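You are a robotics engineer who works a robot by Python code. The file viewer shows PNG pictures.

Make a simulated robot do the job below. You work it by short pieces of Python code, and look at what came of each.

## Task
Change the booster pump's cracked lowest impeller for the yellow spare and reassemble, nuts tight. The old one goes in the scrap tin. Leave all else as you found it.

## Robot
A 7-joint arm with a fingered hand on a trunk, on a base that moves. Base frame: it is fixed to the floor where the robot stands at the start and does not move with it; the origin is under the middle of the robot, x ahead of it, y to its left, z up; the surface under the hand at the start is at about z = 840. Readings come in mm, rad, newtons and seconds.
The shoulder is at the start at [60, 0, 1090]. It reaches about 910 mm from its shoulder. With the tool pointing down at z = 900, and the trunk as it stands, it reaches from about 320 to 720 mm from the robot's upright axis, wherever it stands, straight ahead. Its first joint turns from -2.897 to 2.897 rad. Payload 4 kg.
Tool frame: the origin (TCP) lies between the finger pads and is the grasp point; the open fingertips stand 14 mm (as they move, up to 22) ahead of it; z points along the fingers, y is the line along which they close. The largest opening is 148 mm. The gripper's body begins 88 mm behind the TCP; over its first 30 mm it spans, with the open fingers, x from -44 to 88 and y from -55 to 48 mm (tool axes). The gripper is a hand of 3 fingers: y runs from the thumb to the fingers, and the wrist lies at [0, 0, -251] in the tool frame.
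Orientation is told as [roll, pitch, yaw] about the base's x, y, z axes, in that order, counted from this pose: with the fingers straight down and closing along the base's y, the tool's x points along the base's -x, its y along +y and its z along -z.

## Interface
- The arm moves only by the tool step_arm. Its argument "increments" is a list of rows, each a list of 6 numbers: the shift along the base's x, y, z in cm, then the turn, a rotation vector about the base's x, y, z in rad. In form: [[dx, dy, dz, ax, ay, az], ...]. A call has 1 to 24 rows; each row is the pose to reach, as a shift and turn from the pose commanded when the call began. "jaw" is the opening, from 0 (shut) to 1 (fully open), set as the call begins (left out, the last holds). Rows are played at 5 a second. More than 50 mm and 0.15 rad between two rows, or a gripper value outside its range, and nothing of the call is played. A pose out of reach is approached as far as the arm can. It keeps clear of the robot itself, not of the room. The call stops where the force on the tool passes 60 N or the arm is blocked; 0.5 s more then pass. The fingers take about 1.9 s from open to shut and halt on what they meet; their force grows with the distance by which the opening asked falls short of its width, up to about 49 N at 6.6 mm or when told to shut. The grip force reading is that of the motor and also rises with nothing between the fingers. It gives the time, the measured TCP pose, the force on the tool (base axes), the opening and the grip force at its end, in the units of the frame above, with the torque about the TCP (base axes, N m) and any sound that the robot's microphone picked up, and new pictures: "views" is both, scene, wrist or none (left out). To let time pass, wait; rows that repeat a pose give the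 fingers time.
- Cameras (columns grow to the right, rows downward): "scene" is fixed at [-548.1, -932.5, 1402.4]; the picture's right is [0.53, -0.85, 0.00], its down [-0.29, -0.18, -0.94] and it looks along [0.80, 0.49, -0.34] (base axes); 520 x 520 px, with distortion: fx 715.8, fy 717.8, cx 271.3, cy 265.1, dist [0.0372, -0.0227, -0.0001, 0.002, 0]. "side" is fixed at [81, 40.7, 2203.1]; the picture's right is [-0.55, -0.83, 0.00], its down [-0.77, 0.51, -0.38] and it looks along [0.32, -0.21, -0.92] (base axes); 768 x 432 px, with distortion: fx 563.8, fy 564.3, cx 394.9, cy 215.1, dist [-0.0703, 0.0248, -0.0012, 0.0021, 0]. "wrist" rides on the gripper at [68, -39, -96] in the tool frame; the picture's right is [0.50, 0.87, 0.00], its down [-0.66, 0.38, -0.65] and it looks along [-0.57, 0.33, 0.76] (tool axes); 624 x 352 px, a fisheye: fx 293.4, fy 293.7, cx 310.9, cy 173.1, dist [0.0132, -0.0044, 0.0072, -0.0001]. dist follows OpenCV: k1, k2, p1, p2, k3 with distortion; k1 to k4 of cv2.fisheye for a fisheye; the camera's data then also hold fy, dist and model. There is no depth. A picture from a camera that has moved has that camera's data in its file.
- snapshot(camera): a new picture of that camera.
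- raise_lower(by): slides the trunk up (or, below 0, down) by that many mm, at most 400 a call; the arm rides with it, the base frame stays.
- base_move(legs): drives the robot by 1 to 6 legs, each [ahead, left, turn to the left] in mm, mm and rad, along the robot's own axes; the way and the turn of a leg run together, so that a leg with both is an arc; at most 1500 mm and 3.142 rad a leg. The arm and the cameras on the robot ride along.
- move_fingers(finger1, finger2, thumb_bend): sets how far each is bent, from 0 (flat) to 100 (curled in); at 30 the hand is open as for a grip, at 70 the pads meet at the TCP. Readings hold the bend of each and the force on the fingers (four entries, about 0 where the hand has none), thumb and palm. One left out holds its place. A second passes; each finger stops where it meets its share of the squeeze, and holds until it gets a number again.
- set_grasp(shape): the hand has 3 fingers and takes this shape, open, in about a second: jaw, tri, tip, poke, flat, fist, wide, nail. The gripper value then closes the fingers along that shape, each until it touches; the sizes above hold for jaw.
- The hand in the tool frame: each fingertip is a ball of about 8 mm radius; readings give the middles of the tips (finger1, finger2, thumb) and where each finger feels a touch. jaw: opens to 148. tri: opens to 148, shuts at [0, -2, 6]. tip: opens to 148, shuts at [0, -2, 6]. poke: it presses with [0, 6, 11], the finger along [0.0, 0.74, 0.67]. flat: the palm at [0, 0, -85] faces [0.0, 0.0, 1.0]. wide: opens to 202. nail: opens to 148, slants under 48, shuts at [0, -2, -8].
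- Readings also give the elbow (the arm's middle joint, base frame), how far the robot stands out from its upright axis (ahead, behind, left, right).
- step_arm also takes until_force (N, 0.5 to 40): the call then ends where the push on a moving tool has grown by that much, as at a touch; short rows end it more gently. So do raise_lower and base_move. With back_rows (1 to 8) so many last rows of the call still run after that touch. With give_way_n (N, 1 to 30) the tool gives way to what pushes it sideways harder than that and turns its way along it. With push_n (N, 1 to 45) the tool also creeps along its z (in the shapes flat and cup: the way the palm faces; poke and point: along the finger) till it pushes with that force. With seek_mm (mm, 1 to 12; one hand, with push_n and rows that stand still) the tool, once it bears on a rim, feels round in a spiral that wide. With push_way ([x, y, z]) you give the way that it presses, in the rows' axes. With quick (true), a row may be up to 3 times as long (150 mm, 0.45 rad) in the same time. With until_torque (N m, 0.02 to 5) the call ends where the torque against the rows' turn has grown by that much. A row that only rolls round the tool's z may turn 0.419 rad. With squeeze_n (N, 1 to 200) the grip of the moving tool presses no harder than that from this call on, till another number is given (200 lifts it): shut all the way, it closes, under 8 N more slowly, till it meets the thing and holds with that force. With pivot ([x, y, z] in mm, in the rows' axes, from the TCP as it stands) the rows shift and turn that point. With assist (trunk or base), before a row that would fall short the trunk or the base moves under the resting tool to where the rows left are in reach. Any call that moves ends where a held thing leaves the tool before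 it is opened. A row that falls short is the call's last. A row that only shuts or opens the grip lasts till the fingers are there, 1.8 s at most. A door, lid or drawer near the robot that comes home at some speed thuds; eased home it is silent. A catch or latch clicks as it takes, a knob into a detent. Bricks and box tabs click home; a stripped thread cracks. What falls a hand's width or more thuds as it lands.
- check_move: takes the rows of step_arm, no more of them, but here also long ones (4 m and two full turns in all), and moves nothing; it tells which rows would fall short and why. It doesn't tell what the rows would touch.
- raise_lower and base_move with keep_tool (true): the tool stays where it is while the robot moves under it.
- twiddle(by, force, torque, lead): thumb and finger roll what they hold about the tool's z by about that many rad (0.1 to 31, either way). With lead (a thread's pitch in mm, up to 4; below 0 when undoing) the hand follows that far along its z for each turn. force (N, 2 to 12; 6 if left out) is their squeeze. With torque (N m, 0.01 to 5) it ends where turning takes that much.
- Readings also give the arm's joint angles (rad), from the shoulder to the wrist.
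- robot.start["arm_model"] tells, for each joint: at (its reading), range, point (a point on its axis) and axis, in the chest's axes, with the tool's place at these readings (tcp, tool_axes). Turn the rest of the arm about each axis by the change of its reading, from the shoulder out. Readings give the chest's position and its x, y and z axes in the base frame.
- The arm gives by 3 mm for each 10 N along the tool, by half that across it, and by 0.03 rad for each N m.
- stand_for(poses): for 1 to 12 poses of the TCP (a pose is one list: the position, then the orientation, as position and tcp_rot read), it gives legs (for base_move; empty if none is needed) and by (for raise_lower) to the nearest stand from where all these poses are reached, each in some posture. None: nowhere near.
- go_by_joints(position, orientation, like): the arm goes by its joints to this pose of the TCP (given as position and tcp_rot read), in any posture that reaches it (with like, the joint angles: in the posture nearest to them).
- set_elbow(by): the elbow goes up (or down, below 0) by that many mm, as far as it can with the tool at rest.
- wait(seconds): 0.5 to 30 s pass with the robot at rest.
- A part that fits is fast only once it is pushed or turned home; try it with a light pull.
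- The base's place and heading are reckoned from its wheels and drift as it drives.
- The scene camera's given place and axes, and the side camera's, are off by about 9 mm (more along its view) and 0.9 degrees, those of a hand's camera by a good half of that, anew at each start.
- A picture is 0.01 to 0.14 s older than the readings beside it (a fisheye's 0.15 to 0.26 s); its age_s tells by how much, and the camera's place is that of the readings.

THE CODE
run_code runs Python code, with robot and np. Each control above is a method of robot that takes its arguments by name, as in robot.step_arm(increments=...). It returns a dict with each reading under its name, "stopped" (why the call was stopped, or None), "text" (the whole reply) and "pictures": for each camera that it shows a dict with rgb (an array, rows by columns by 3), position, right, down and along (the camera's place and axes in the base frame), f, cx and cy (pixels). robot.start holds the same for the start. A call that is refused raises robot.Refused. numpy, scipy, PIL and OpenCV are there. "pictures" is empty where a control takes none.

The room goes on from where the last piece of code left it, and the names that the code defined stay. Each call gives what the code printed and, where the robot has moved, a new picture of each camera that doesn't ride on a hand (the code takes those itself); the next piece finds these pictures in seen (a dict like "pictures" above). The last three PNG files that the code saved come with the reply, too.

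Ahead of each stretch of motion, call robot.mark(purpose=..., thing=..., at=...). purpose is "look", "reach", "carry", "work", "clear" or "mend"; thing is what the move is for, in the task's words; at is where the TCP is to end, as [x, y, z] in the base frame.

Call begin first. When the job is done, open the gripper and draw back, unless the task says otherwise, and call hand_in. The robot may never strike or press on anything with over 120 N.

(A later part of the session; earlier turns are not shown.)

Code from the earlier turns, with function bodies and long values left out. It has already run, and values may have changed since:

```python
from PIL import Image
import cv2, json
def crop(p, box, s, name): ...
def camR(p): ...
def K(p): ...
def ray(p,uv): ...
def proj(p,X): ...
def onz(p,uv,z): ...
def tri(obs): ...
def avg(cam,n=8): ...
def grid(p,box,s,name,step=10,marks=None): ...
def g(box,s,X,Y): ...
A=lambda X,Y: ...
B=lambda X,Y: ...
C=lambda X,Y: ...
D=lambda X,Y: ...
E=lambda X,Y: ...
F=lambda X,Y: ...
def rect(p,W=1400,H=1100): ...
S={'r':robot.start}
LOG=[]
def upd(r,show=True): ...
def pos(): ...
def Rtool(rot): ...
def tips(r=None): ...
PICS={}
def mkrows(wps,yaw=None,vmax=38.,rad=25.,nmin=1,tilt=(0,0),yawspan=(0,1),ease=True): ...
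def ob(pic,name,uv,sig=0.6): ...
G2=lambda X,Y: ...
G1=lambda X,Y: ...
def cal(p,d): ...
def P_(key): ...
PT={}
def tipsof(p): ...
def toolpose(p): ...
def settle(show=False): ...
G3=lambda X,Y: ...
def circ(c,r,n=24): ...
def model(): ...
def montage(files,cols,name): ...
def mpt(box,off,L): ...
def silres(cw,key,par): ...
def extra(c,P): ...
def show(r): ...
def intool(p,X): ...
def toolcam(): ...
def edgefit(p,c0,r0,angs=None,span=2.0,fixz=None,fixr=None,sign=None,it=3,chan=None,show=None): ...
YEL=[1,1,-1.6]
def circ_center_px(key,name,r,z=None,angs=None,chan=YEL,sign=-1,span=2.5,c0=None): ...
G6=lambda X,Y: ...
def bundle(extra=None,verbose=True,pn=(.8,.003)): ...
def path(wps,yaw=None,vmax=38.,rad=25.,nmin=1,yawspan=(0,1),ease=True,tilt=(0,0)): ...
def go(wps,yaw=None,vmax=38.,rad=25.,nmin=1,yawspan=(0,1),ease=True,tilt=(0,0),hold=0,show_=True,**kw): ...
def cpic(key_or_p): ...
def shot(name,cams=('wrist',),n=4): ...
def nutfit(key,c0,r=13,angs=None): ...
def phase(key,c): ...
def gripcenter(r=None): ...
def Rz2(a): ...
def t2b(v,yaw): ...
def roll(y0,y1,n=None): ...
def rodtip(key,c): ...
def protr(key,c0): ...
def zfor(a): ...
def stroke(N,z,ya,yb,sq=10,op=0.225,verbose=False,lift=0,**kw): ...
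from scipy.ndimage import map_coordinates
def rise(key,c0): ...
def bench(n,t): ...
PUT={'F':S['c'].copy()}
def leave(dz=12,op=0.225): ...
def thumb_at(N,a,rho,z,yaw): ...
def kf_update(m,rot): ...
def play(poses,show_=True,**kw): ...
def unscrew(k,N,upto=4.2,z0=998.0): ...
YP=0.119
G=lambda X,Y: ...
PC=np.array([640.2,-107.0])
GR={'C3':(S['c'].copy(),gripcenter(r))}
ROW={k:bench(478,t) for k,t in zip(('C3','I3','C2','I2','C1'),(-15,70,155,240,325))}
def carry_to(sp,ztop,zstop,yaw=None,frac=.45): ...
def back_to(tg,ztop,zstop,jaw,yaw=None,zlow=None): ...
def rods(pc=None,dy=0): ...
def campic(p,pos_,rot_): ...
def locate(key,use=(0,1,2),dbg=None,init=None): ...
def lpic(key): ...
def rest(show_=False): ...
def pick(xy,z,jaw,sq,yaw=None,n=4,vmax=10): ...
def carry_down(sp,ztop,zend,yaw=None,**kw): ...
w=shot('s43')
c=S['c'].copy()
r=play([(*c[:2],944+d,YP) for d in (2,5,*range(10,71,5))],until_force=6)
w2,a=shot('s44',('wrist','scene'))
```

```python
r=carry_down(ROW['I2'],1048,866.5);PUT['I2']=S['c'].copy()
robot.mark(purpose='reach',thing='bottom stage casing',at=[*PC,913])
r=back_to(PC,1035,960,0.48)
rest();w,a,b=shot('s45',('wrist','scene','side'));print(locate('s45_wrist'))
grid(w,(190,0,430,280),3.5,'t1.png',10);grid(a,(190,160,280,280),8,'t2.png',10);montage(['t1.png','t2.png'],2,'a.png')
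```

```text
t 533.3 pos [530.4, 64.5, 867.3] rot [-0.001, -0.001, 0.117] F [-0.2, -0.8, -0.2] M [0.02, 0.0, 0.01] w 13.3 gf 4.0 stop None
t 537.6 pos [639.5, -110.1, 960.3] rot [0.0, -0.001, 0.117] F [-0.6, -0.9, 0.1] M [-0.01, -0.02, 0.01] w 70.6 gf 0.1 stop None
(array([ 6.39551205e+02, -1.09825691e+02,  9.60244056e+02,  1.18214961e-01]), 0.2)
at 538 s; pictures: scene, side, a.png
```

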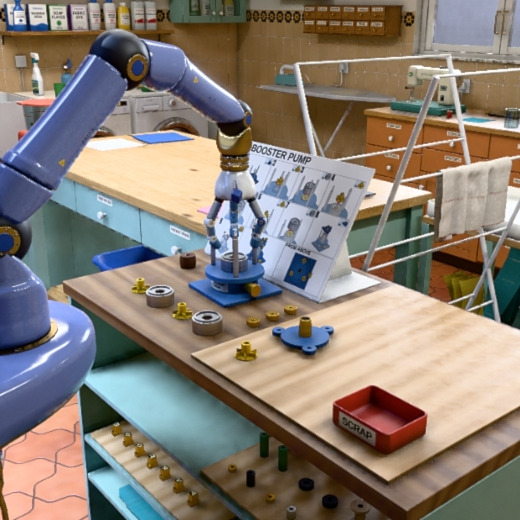

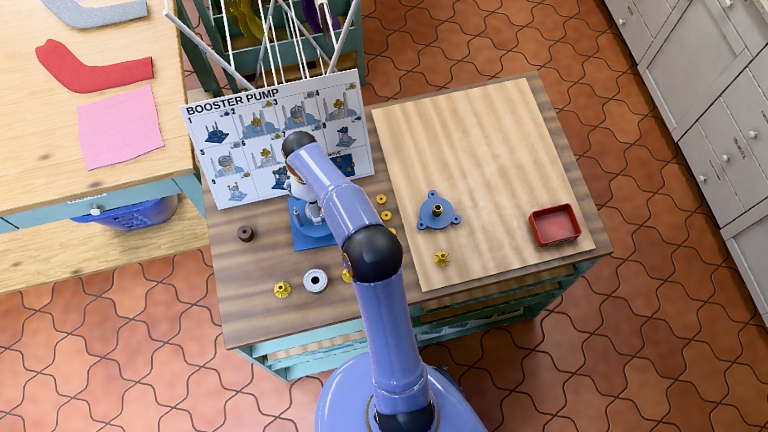

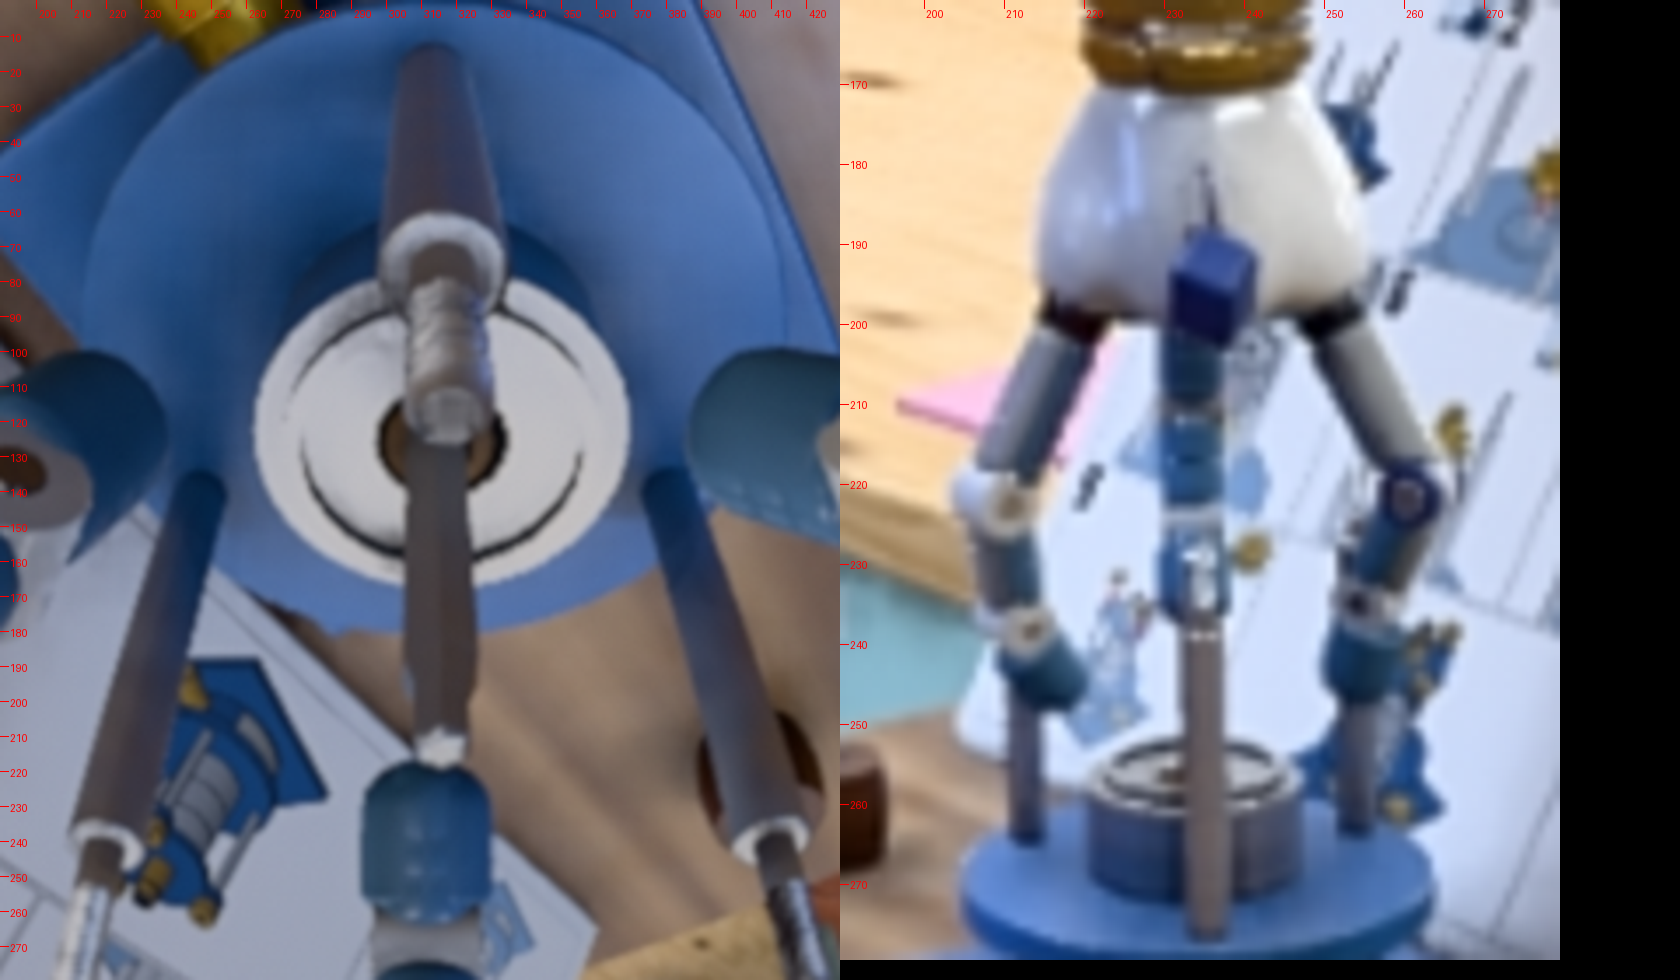

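```python
r=go([[*PC,913.5]],yaw=YP,vmax=6,ease=False,until_force=5);assert r['stopped'] is None
r=play([(*PC,913.5,YP)]*4,jaw=0,squeeze_n=8);print(r['finger forces'],gripcenter(r))
w,a=shot('s46',('wrist','scene'));GR['C1']=(S['c'].copy(),gripcenter(r))
robot.mark(purpose='carry',thing='bottom stage casing',at=[*ROW['C1'],860])
r=play([(*PC,913.5+d,YP) for d in (2,5,10,15,20,25,30)],until_force=7);show(r)
w2,a2=shot('s47',('wrist','scene'))
grid(a,(190,190,280,290),8,'t1.png',10);grid(a2,(190,190,280,290),8,'t2.png',10);montage(['t1.png','t2.png'],2,'a.png')
grid(w,(190,20,430,300),3,'t1.png',10);grid(w2,(190,20,430,300),3,'t2.png',10);montage(['t1.png','t2.png'],2,'b.png')
```

```text
t 540.4 pos [640.1, -106.3, 913.7] rot [-0.001, -0.001, 0.117] F [-0.6, -0.6, 0.1] M [0.0, 0.01, -0.02] w 70.6 gf 0.1 stop None
t 542.2 pos [640.4, -106.6, 913.4] rot [-0.001, -0.001, 0.117] F [0.8, -0.5, 0.6] M [0.0, 0.04, 0.01] w 53.8 gf 8.3 stop None
[7.3, 6.6, 0.1, 0.1, 7.7, 0.0] (array([1.29959346, 0.43309701]), np.float64(34.197611092619404))
t 544.0 pos [639.2, -108.5, 944.1] rot [-0.001, -0.001, 0.117] F [-0.1, 0.4, -2.2] M [0.02, 0.02, 0.0] w 53.4 gf 7.9 stop None
{'fingertips': [[30.7, 17.9, 6.5], [-28.9, 17.0, 6.5], [-0.8, -33.7, 6.1]], 'bend': [55.0, 57.0, 56.0], 'finger forces': [7.5, 6.4, 0.1, 0.1, 7.3, 0.0]}
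['touch: [[27.0, 14.7, 6.0], [-22.7, 14.9, 6.1], [1.2, -27.9, 6.3]]', "joints allow a turn about the tool's z of: [5.411, -1.745]"]
at 544 s; pictures: scene, side, a.png, b.png
```

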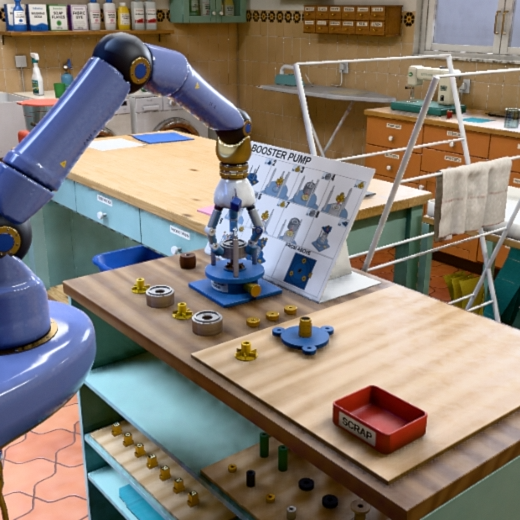

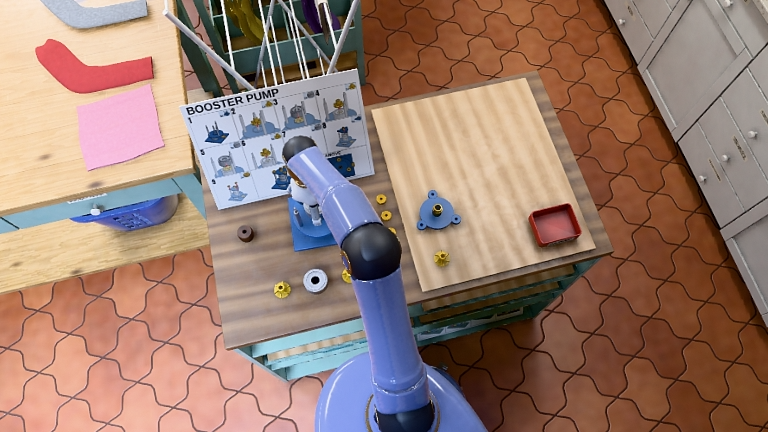

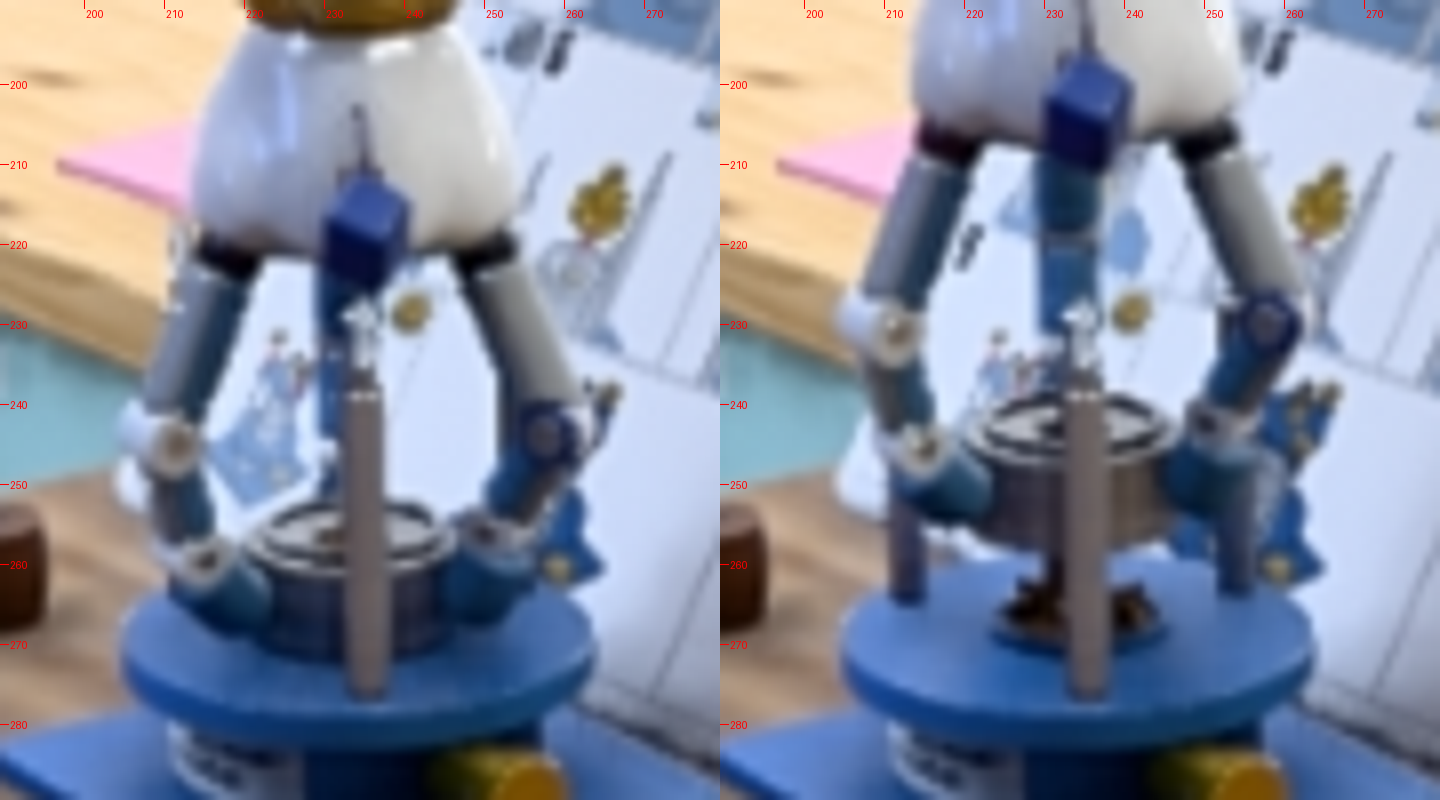

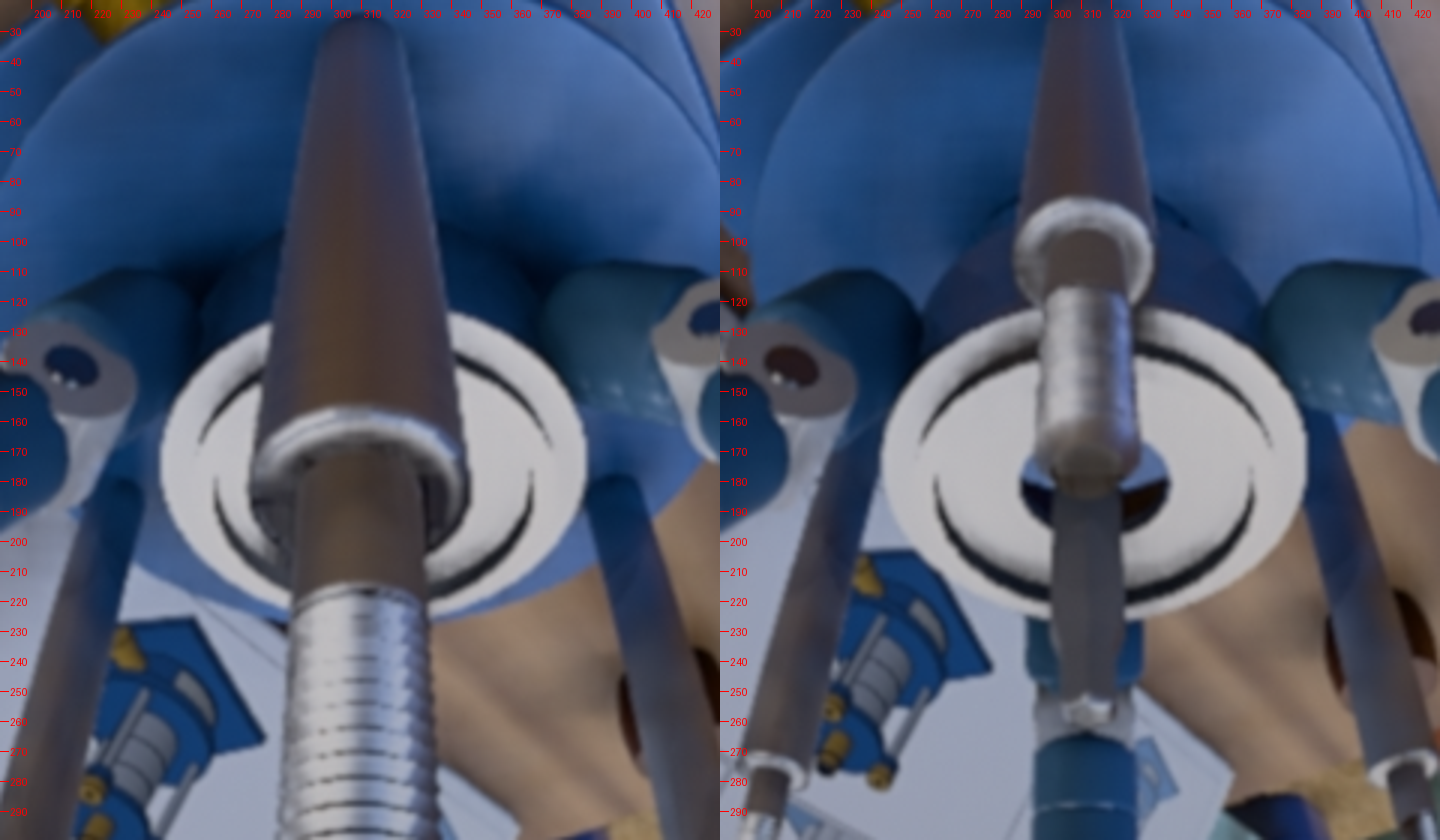

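```python
r=carry_down(ROW['C1'],1048,861.3);PUT['C1']=S['c'].copy()
robot.mark(purpose='reach',thing='cracked lowest impeller',at=[*PC,918])
r=back_to(PC,1035,985,0.48)
rest();w,a,b=shot('s48',('wrist','scene','side'));print(locate('s48_wrist'))
grid(w,(230,20,400,190),6,'a.png',10)
p=lpic('s48_wrist')
for z in (915,917,919): c=edgefit(p,[*PC,z],8.0,angs=np.r_[np.arange(110,180,8),np.arange(255,325,8)],fixz=z,chan=[1,1,0],span=1.5);print('hub',z,np.round(c[0],1),round(c[1],2))
```

```text
t 547.7 pos [560.2, 144.2, 861.5] rot [0.0, -0.001, 0.117] F [-0.3, 0.1, -0.7] M [0.02, 0.06, 0.03] w 53.7 gf 8.0 stop None
t 551.8 pos [641.2, -105.2, 984.3] rot [0.0, -0.001, 0.117] F [0.7, 0.5, -0.6] M [0.03, 0.0, -0.02] w 71.1 gf 0.1 stop None
(array([ 6.40690683e+02, -1.06602149e+02,  9.84824212e+02,  1.17530593e-01]), 0.15)
hub 915 [ 641.2 -105.4  915. ] 8.5
hub 917 [ 640.4 -106.1  917. ] 8.4
hub 919 [ 639.6 -106.7  919. ] 8.29
at 552 s; pictures: scene, side, a.png
```

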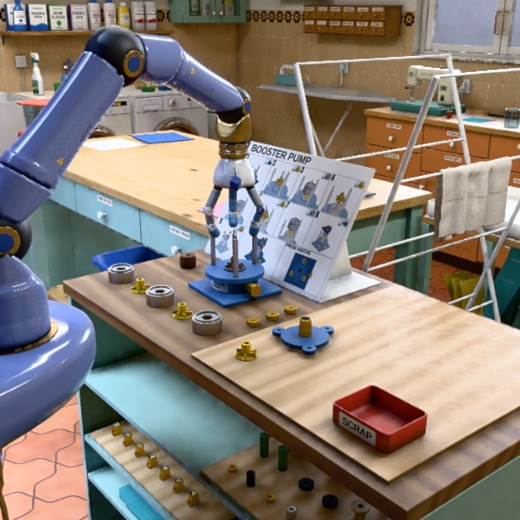

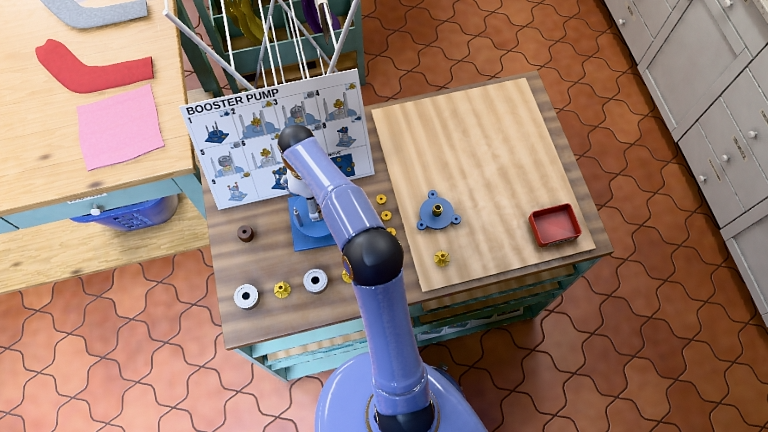

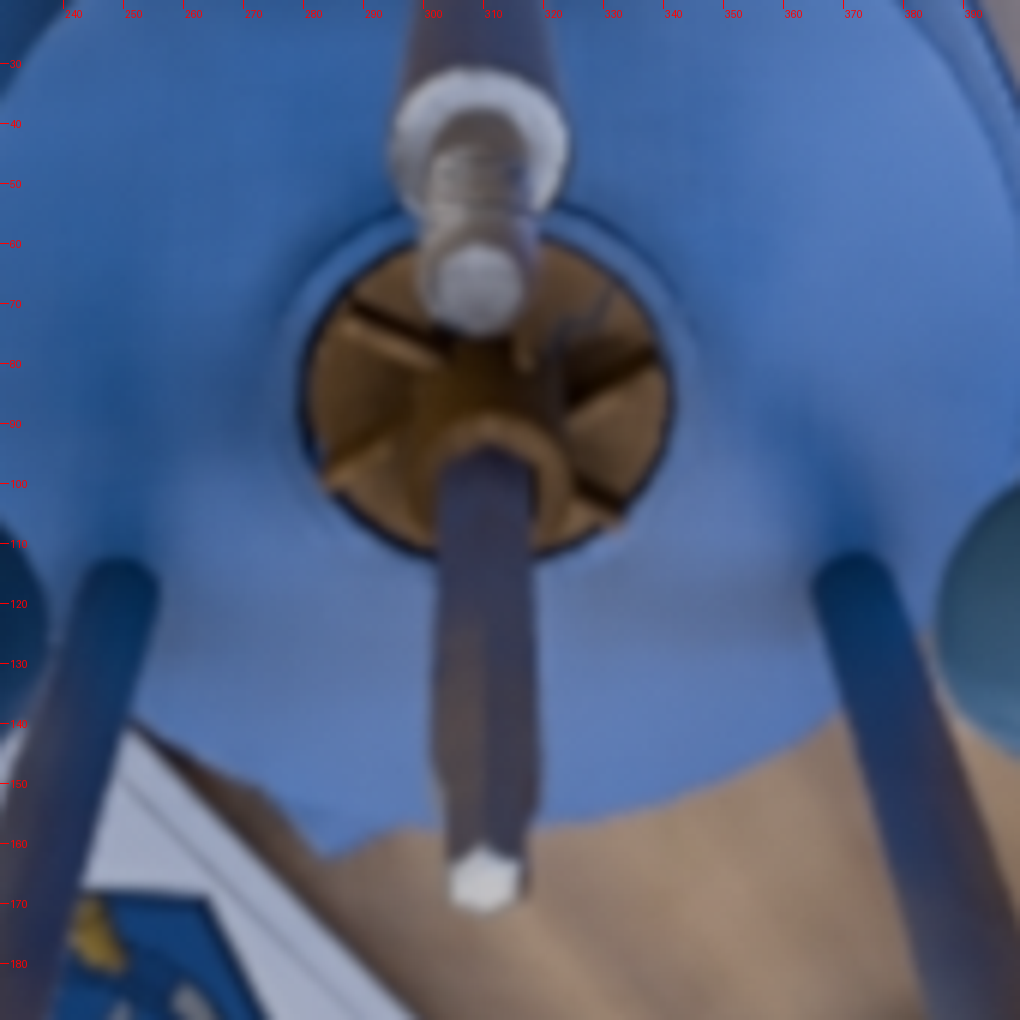

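```python
r=pick(PC,918,0.18,4,n=6,vmax=14)
assert min(r['finger forces'][i] for i in (0,1,4))>1.5
robot.mark(purpose='carry',thing='cracked impeller to the scrap tin',at=[288,-596,878])
r=play([(*PC,918+d,YP) for d in (2,5,*range(10,96,5))],until_force=6);show(r)
w,a,b=shot('s49',('wrist','scene','side'))
pa,pb=P_('s49_scene'),P_('s49_side')
for qa,qb in zip([(332,403),(372,384),(429,414),(389,437)],[(808,780),(760,652),(918,612),(968,735)]): print(np.round(tri([(pa,qa),(pb,D(*qb))])[0],1))
print('spare',tri([(pa,g((220,325),16,419,287)),(pb,g((420,235),16,362,333))]))
grid(w,(230,90,400,240),5,'t1.png',10);grid(a,(195,195,275,285),9,'t2.png',10);montage(['t1.png','t2.png'],2,'a.png')
for k in ('s29','s33','s12','s22'): print(k,proj(cpic(k+'_wrist'),PT['spare']))
```

```text
t 554.1 pos [640.1, -107.1, 917.3] rot [0.0, -0.001, 0.117] F [-0.6, 0.6, -1.2] M [0.01, 0.01, -0.01] w 27.5 gf 0.1 stop None
t 555.8 pos [639.8, -106.9, 917.6] rot [0.0, -0.001, 0.117] F [-0.2, 1.4, -0.2] M [-0.01, 0.01, 0.03] w 16.8 gf 3.1 stop None
[3.0, 1.5, 0.0, 0.0, 2.4, 0.1] [0.3 0.2] 15.4
Traceback (most recent call last):
  File "code70", line 3, in <module>
    assert min(r['finger forces'][i] for i in (0,1,4))>1.5
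           ^^^^^^^^^^^^^^^^^^^^^^^^^^^^^^^^^^^^^^^^^^^^^^^
AssertionError
at 556 s; pictures: scene, side
```

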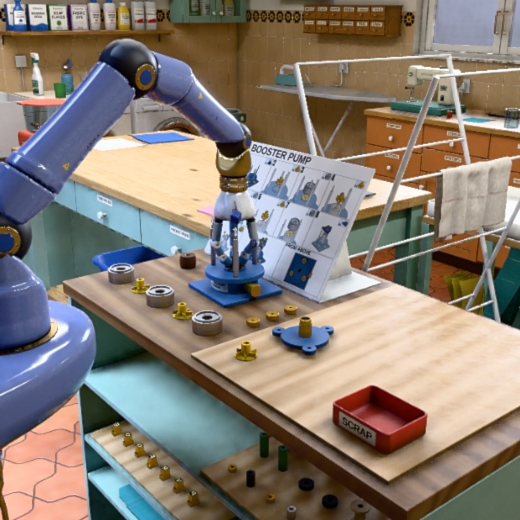

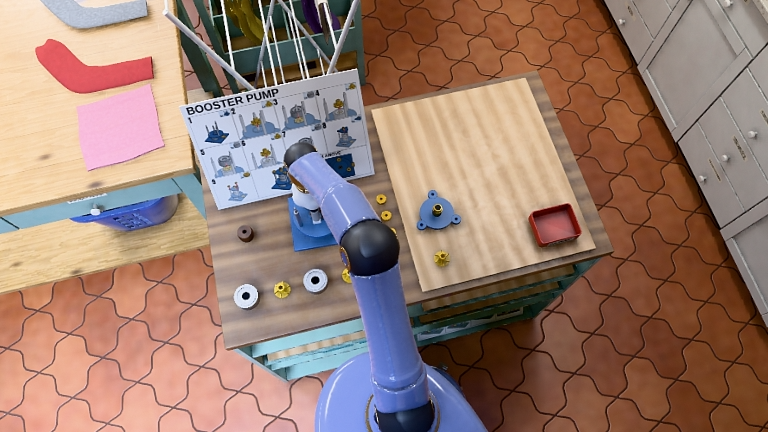

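```python
robot.mark(purpose='carry',thing='cracked impeller to the scrap tin',at=[288,-596,878])
r=play([(*PC,918+d,YP) for d in (2,5,*range(10,96,5))],until_force=6);show(r)
w,a,b=shot('s49',('wrist','scene','side'))
pa,pb=P_('s49_scene'),P_('s49_side')
for qa,qb in zip([(332,403),(372,384),(429,414),(389,437)],[(808,780),(760,652),(918,612),(968,735)]): print(np.round(tri([(pa,qa),(pb,D(*qb))])[0],1))
print('spare',tri([(pa,g((220,325),16,419,287)),(pb,g((420,235),16,362,333))]))
grid(w,(230,90,400,240),5,'t1.png',10);grid(a,(195,195,275,285),9,'t2.png',10);montage(['t1.png','t2.png'],2,'a.png')
for k in ('s29','s33','s12','s22'):
    if 'c' in PICS[k+'_wrist']: print(k,proj(cpic(k+'_wrist'),PT['spare']))
```

```text
t 560.3 pos [640.1, -106.6, 1013.4] rot [-0.001, -0.001, 0.117] F [0.3, 0.4, 0.2] M [0.03, -0.03, 0.07] w 16.8 gf 2.8 stop None
{'fingertips': [[10.9, 6.1, 3.6], [-13.2, 7.6, 5.0], [0.6, -15.2, 6.0]], 'bend': [68.0, 66.0, 66.0], 'finger forces': [1.4, 1.4, 0.0, 0.0, 1.9, 0.0]}
['touch: [[4.3, 4.7, 5.0], [-7.9, 2.6, 5.4], [1.6, -8.1, 5.5]]', "joints allow a turn about the tool's z of: [5.411, -1.745]"]
[ 267.8 -530.8  877.6]
[ 350.7 -558.   878.6]
[ 316.1 -660.7  878. ]
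[ 234.5 -634.3  875.6]
spare (array([ 381.17194137, -308.08635008,  871.79338867]), [array([-0.2,  0.1]), array([ 0. , -0.2])])
s29 [550.85318578  80.53848872]
s33 [  66.00680693 -152.12095566]
s12 [ -3.08515456 -21.69500771]
s22 [ -23.38714446 -149.60350261]
at 560 s; pictures: scene, side, a.png
```

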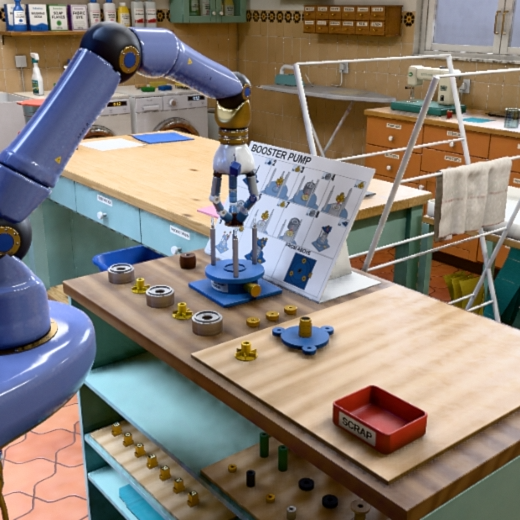

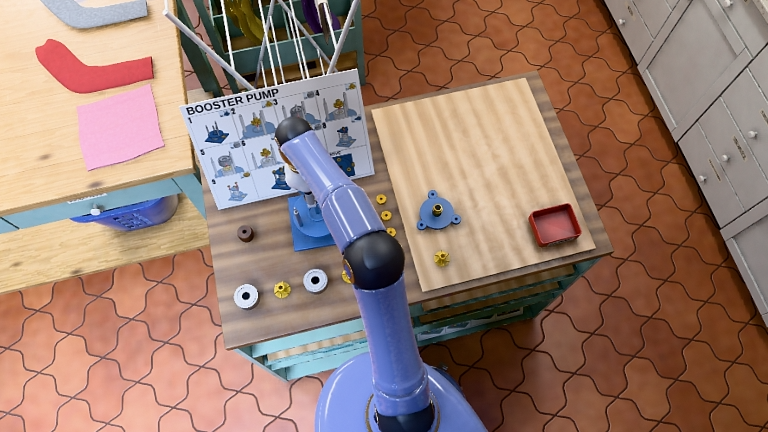

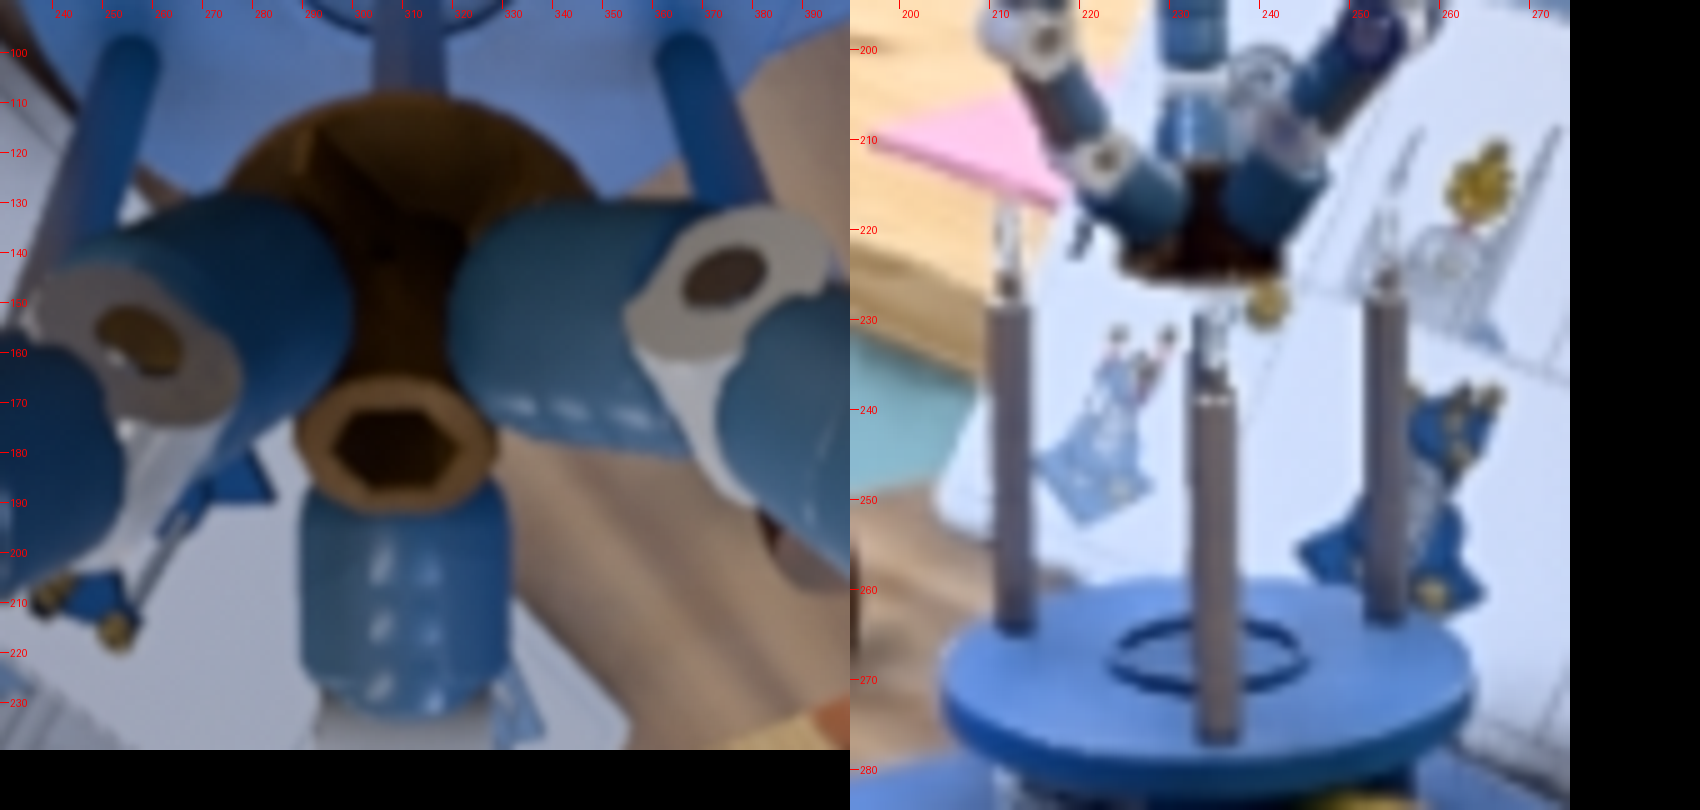

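```python
def topview(p,c,half=14,s=20):
    """picture resampled on the level plane through c: +x up, +y left"""
    t=np.linspace(half,-half,int(2*half*s));Y,X=np.meshgrid(t,t)
    uv=proj(p,np.c_[c[0]+X.ravel(),c[1]+Y.ravel(),np.full(X.size,c[2])]).reshape(*X.shape,2).astype(np.float32)
    return cv2.remap(p['rgb'],uv[...,0],uv[...,1],cv2.INTER_CUBIC)
def hexfit(p,c0,z,chan=(1,1,0),ap0=4.8,sign=1):
    """centre, vertex angle (deg, mod 60) and apothem of a dark hex bore in the plane z"""
    img=cv2.GaussianBlur(p['rgb'].astype(np.float32)@np.array(chan,np.float32),(0,0),.6)
    def pts_(x,d):
        P=[]
        for k in range(6):
            a=np.radians(x[2]+30+60*k);n=np.array([np.cos(a),np.sin(a)]);t=np.array([-n[1],n[0]])
            P+=[[*(x[:2]+n*(x[3]+d)+t*u),z] for u in np.linspace(-2.4,2.4,7)*x[3]/4.8]
        uv=proj(p,np.array(P));return map_coordinates(img,[uv[:,1],uv[:,0]],order=1,mode='nearest')
    def sc_(x): return -sign*np.mean(pts_(x,.35)-pts_(x,-.35))
    from scipy.optimize import minimize
    best=min((sc_(np.array([c0[0]+dx,c0[1]+dy,a,ap0])),dx,dy,a) for dx in np.arange(-3,3.1,.5) for dy in np.arange(-3,3.1,.5) for a in range(0,60,10))
    x0=np.array([c0[0]+best[1],c0[1]+best[2],best[3],ap0])
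    m=minimize(sc_,x0,method='Nelder-Mead',options={'initial_simplex':np.vstack([x0,x0+np.diag([.3,.3,4,.2])]),'xatol':.01,'fatol':.01})
    return m.x[:2],m.x[2]%60,m.x[3],-m.fun
p=cpic('s29_wrist');print(hexfit(p,PT['spare'],872))
Image.fromarray(topview(p,[*PT['spare'][:2],872],25,14)).save('t1.png')
print('I2 in hand',hexfit(cpic('s44_wrist'),PC,PICS['s44_wrist']['c'][2]-.5))
print('old in hand',hexfit(cpic('s49_wrist'),PC,PICS['s49_wrist']['c'][2]+2))
print('shaft tip',hexfit(lpic('s48_wrist'),PC,979.3,chan=(1,1,1),ap0=2.6,sign=-1))
Image.fromarray(topview(lpic('s48_wrist'),[*PC,979.3],10,35)).save('t2.png');montage(['t1.png','t2.png'],2,'a.png')
```

```text
(array([ 378.30184883, -303.57475841]), np.float64(39.71287859094535), np.float64(4.913672447789818), np.float64(80.03654479980469))
I2 in hand (array([ 639.5843292 , -106.65618116]), np.float64(37.59367527279654), np.float64(4.869042840245558), np.float64(96.13139343261719))
old in hand (array([ 641.30981658, -107.37844831]), np.float64(12.653347968033646), np.float64(4.585636870495909), np.float64(48.36906051635742))
shaft tip (array([ 640.483618  , -106.93422123]), np.float64(39.50908430157467), np.float64(2.345284475785856), np.float64(107.11346435546875))
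at 560 s; pictures: a.png
```

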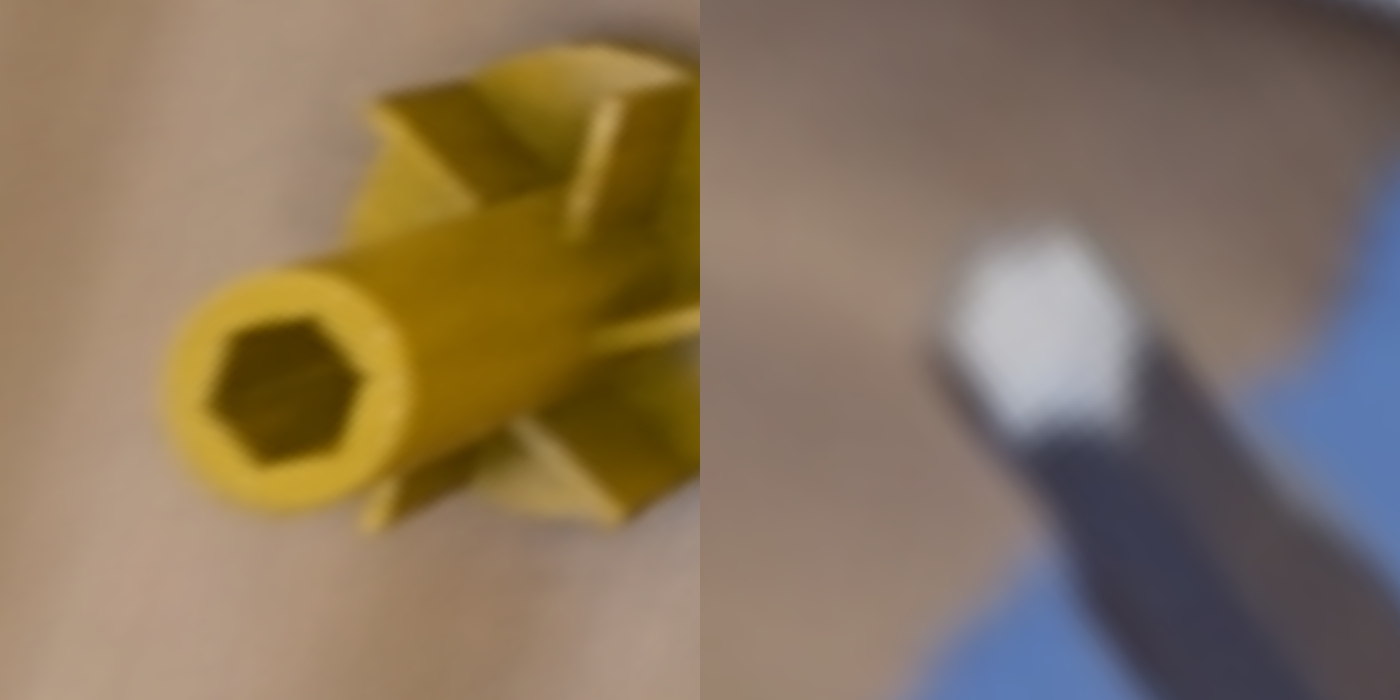

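```python
TIN=np.array([292.,-595.]);c=S['c'].copy()
q=path([[*c[:2],1048],[570,-205,1045],[*TIN,965],[*TIN,882]],yaw=-0.6,rad=[16,50,60],yawspan=(.15,.85),vmax=42)
print(len(q))
r=play(q+[(*TIN,876,-0.6),(*TIN,873.5,-0.6)]);show(r)
w,a,b=shot('s50',('wrist','scene','side'))
grid(a,(310,340,450,470),6,'t1.png',10);grid(w,(150,20,470,280),3,'t2.png',10);montage(['t1.png','t2.png'],2,'a.png')
```

```text
19
t 564.9 pos [291.9, -594.6, 876.1] rot [0.002, -0.005, -0.596] F [-0.6, 0.3, 3.8] M [0.02, 0.02, -0.01] w 16.8 gf 4.3 stop None
{'fingertips': [[10.7, 6.6, 3.6], [-12.0, 6.4, 3.6], [-0.1, -14.0, 5.4]], 'bend': [68.0, 67.0, 66.0], 'finger forces': [3.9, 3.0, 0.1, 0.0, 2.6, 0.0]}
['touch: [[7.8, 4.2, 7.3], [-6.9, 4.1, 6.0], [0.2, -8.6, 6.7]]', "joints allow a turn about the tool's z of: [5.76, -1.047]"]
at 565 s; pictures: scene, side, a.png
```

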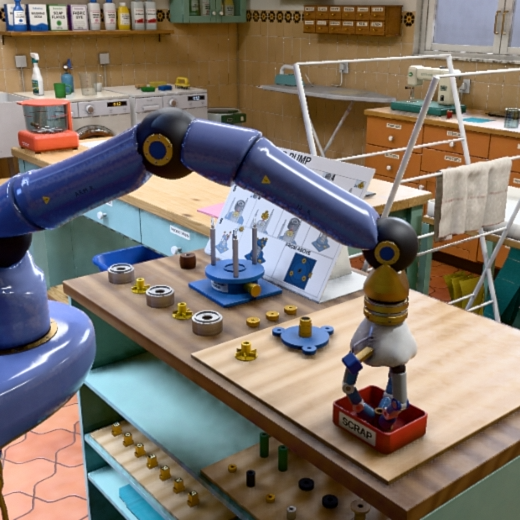

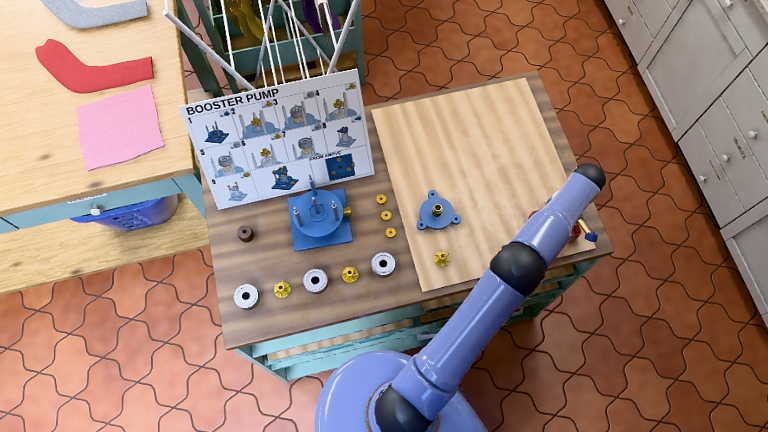

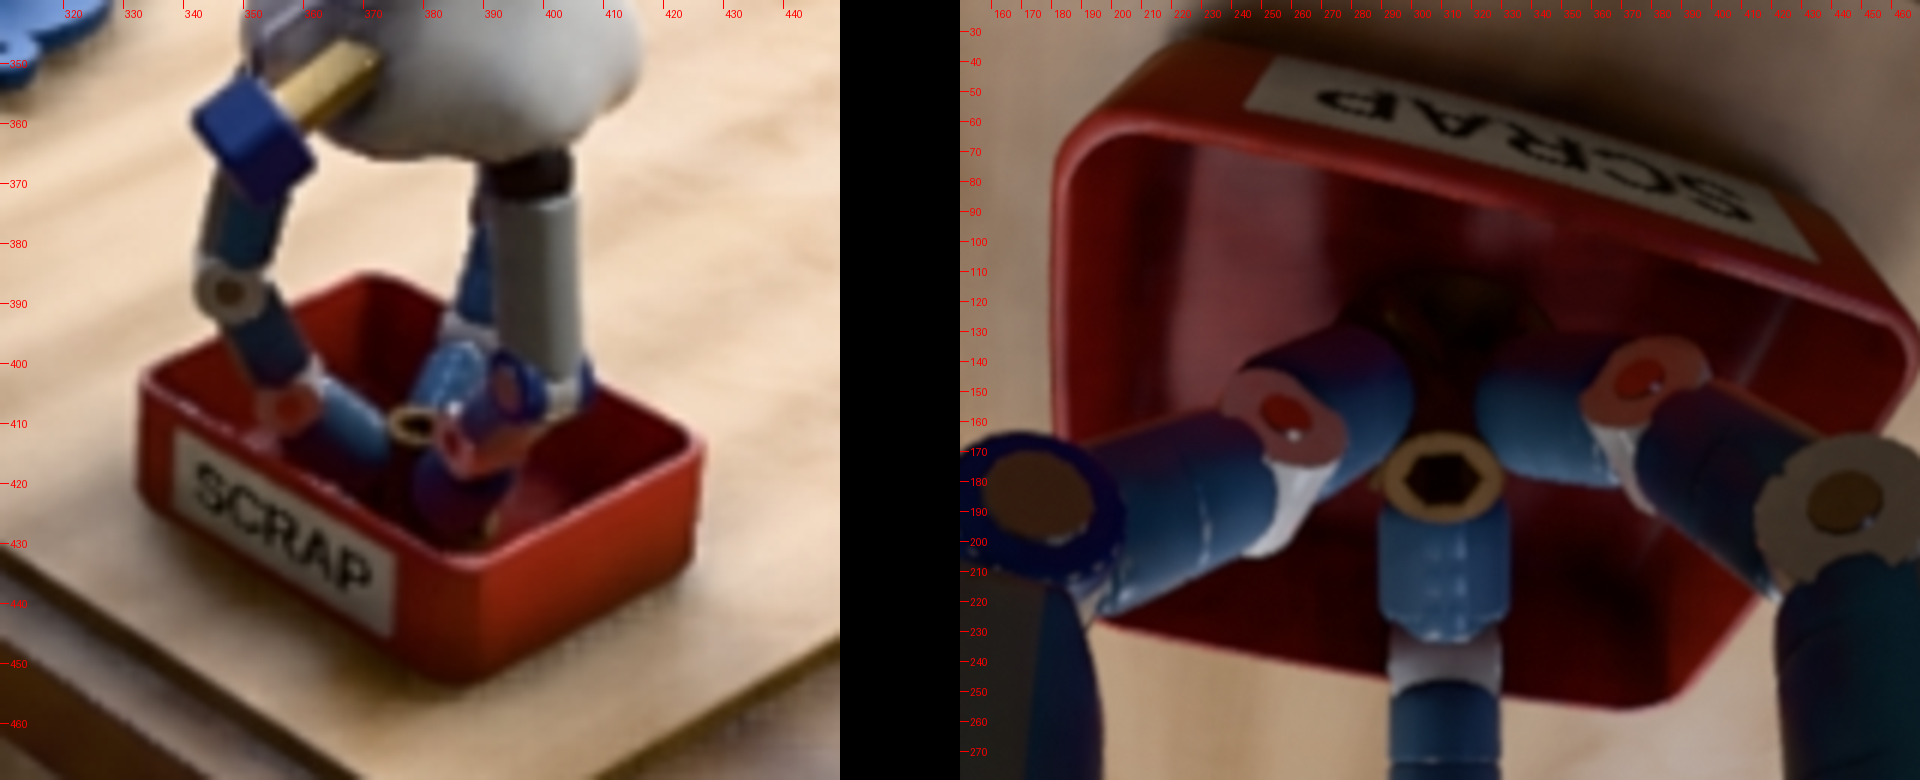

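```python
SP=np.array([380.5,-307.]);YI=YP-0.515
robot.mark(purpose='reach',thing='yellow spare impeller',at=[*SP,872.5])
c=S['c'].copy()
q=path([[*c[:2],935],[*SP,935],[*SP,897]],yaw=-0.35,rad=[28,30],yawspan=(.15,.85))
r=play([(*c,-0.6)]+q,jaw=0.18)
rest();w,a,b=shot('s51',('wrist','scene','side'))
def rpic(key):
    P=PICS[key];return campic(P,(P['c']+P['tcp']+np.array(S['r']['position']))/3 if 'm' not in P else P['m'],(P['crot']+P['rot'])/2)
print(w['c'],w['tcp'],S['r']['position'])
w['m']=(0.6*w['c']+w['tcp']+np.array(S['r']['position']))/2.6
p=rpic('s51_wrist')
for z in (871,872.5,874): print(z,hexfit(p,SP,z), edgefit(p,[*SP,z-24],20,angs=np.arange(140,240,5),fixz=z-24,chan=YEL,sign=-1,span=3)[:2])
grid(w,(230,60,400,220),5,'t1.png',10);grid(a,(310,360,450,470),6,'t2.png',10);montage(['t1.png','t2.png'],2,'a.png')
```

```text
t 569.2 pos [381.2, -309.9, 896.2] rot [-0.002, 0.003, -0.348] F [0.3, -0.6, 0.1] M [0.0, -0.01, -0.02] w 26.2 gf 0.1 stop None
[ 380.53901552 -307.17406922  896.93530506] [ 382.34393916 -311.52116728  897.20409504] [381.1, -309.9, 896.3]
871 (array([ 378.78197338, -305.45802534]), np.float64(42.834804543901384), np.float64(5.041849413518129), np.float64(1.6159086227416992)) (array([ 381.34129967, -307.18320658,  847.        ]), np.float64(21.02767063656378))
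872.5 (array([ 377.81265595, -305.69769234]), np.float64(42.83424137471363), np.float64(4.975717783682345), np.float64(1.6349647045135498)) (array([ 379.89400244, -307.59898238,  848.5       ]), np.float64(20.305130595637763))
874 (array([ 376.64658651, -306.75439286]), np.float64(30.371378132622496), np.float64(5.285805830572297), np.float64(1.7196458578109741)) (array([ 381.02641476, -307.2058132 ,  850.        ]), np.float64(21.71997520781367))
at 570 s; pictures: scene, side, a.png
```

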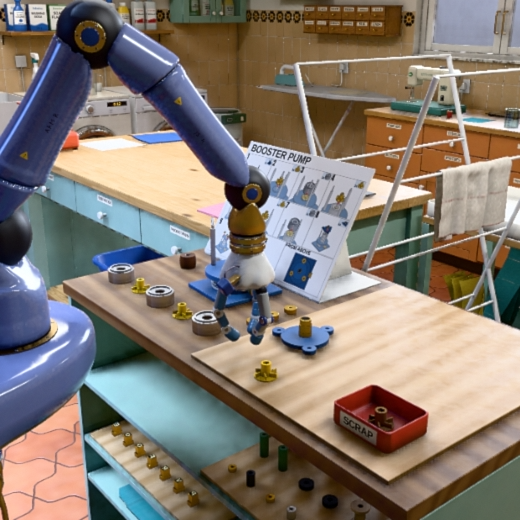

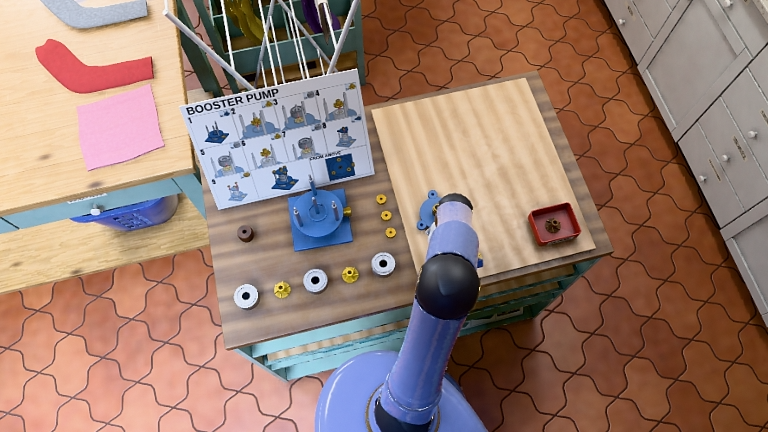

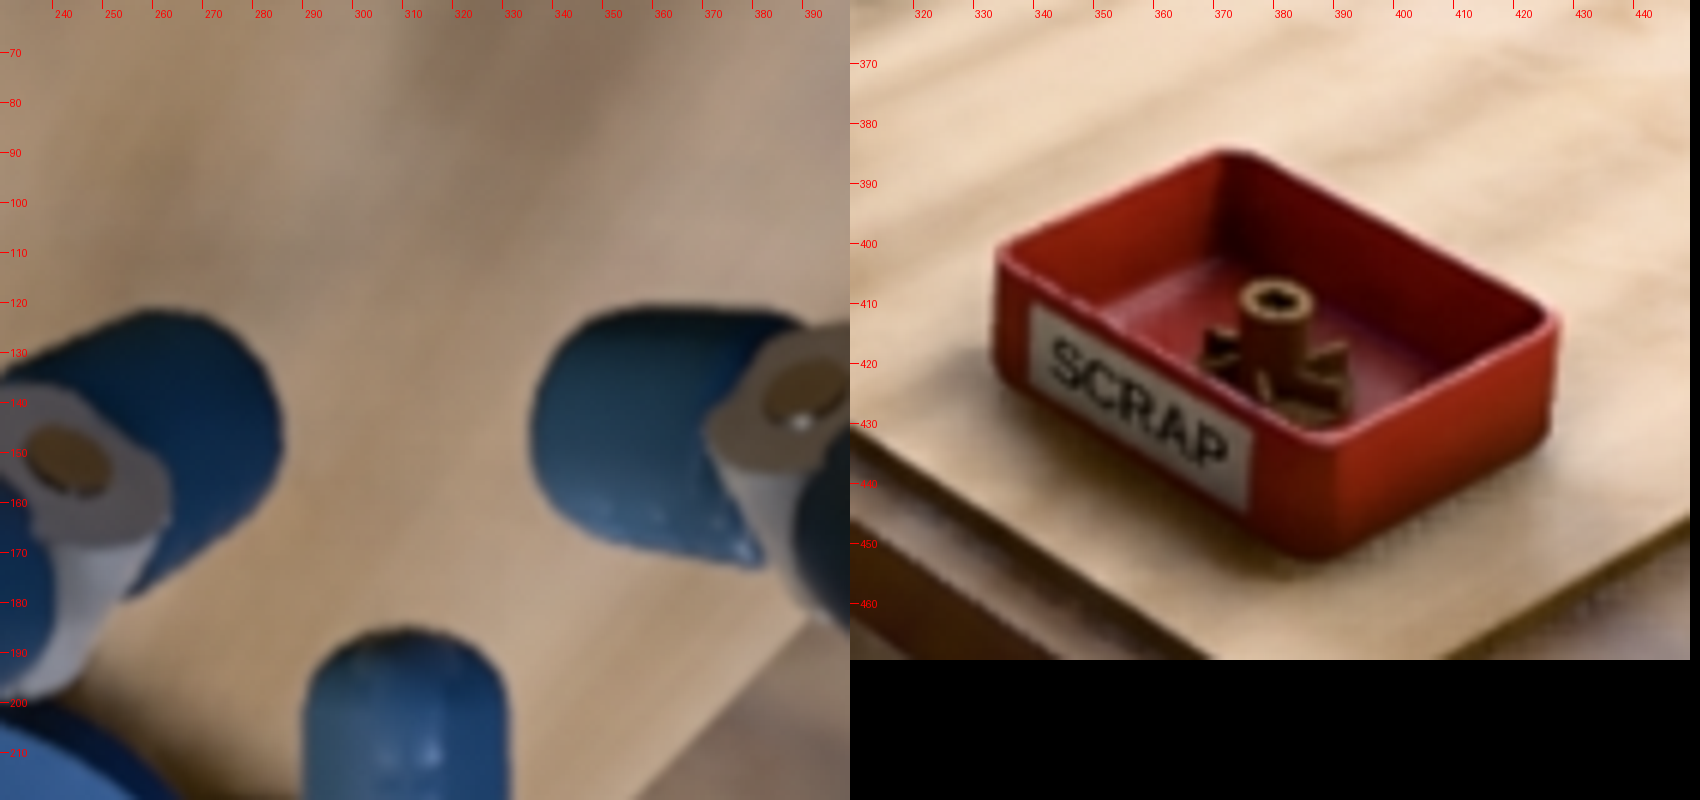

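```python
print(np.round(np.array(LOG[-1][0])[:,:4],1)); print(S['r']['text'])
grid(w,(0,0,624,352),2.2,'a.png',20)
grid(a,(200,290,330,400),6,'t1.png',10);grid(PICS['s50_scene'],(200,290,330,400),6,'t2.png',10);montage(['t1.png','t2.png'],2,'b.png')
```

```text
Traceback (most recent call last):
  File "code75", line 2, in <module>
    print(np.round(np.array(LOG[-1][0])[:,:4],1)); print(S['r']['text'])
                   ~~~~~~~~^^^^^^^^^^^^
ValueError: setting an array element with a sequence. The requested array has an inhomogeneous shape after 1 dimensions. The detected shape was (13,) + inhomogeneous part.
at 570 s; pictures: none, as the robot has not moved
```

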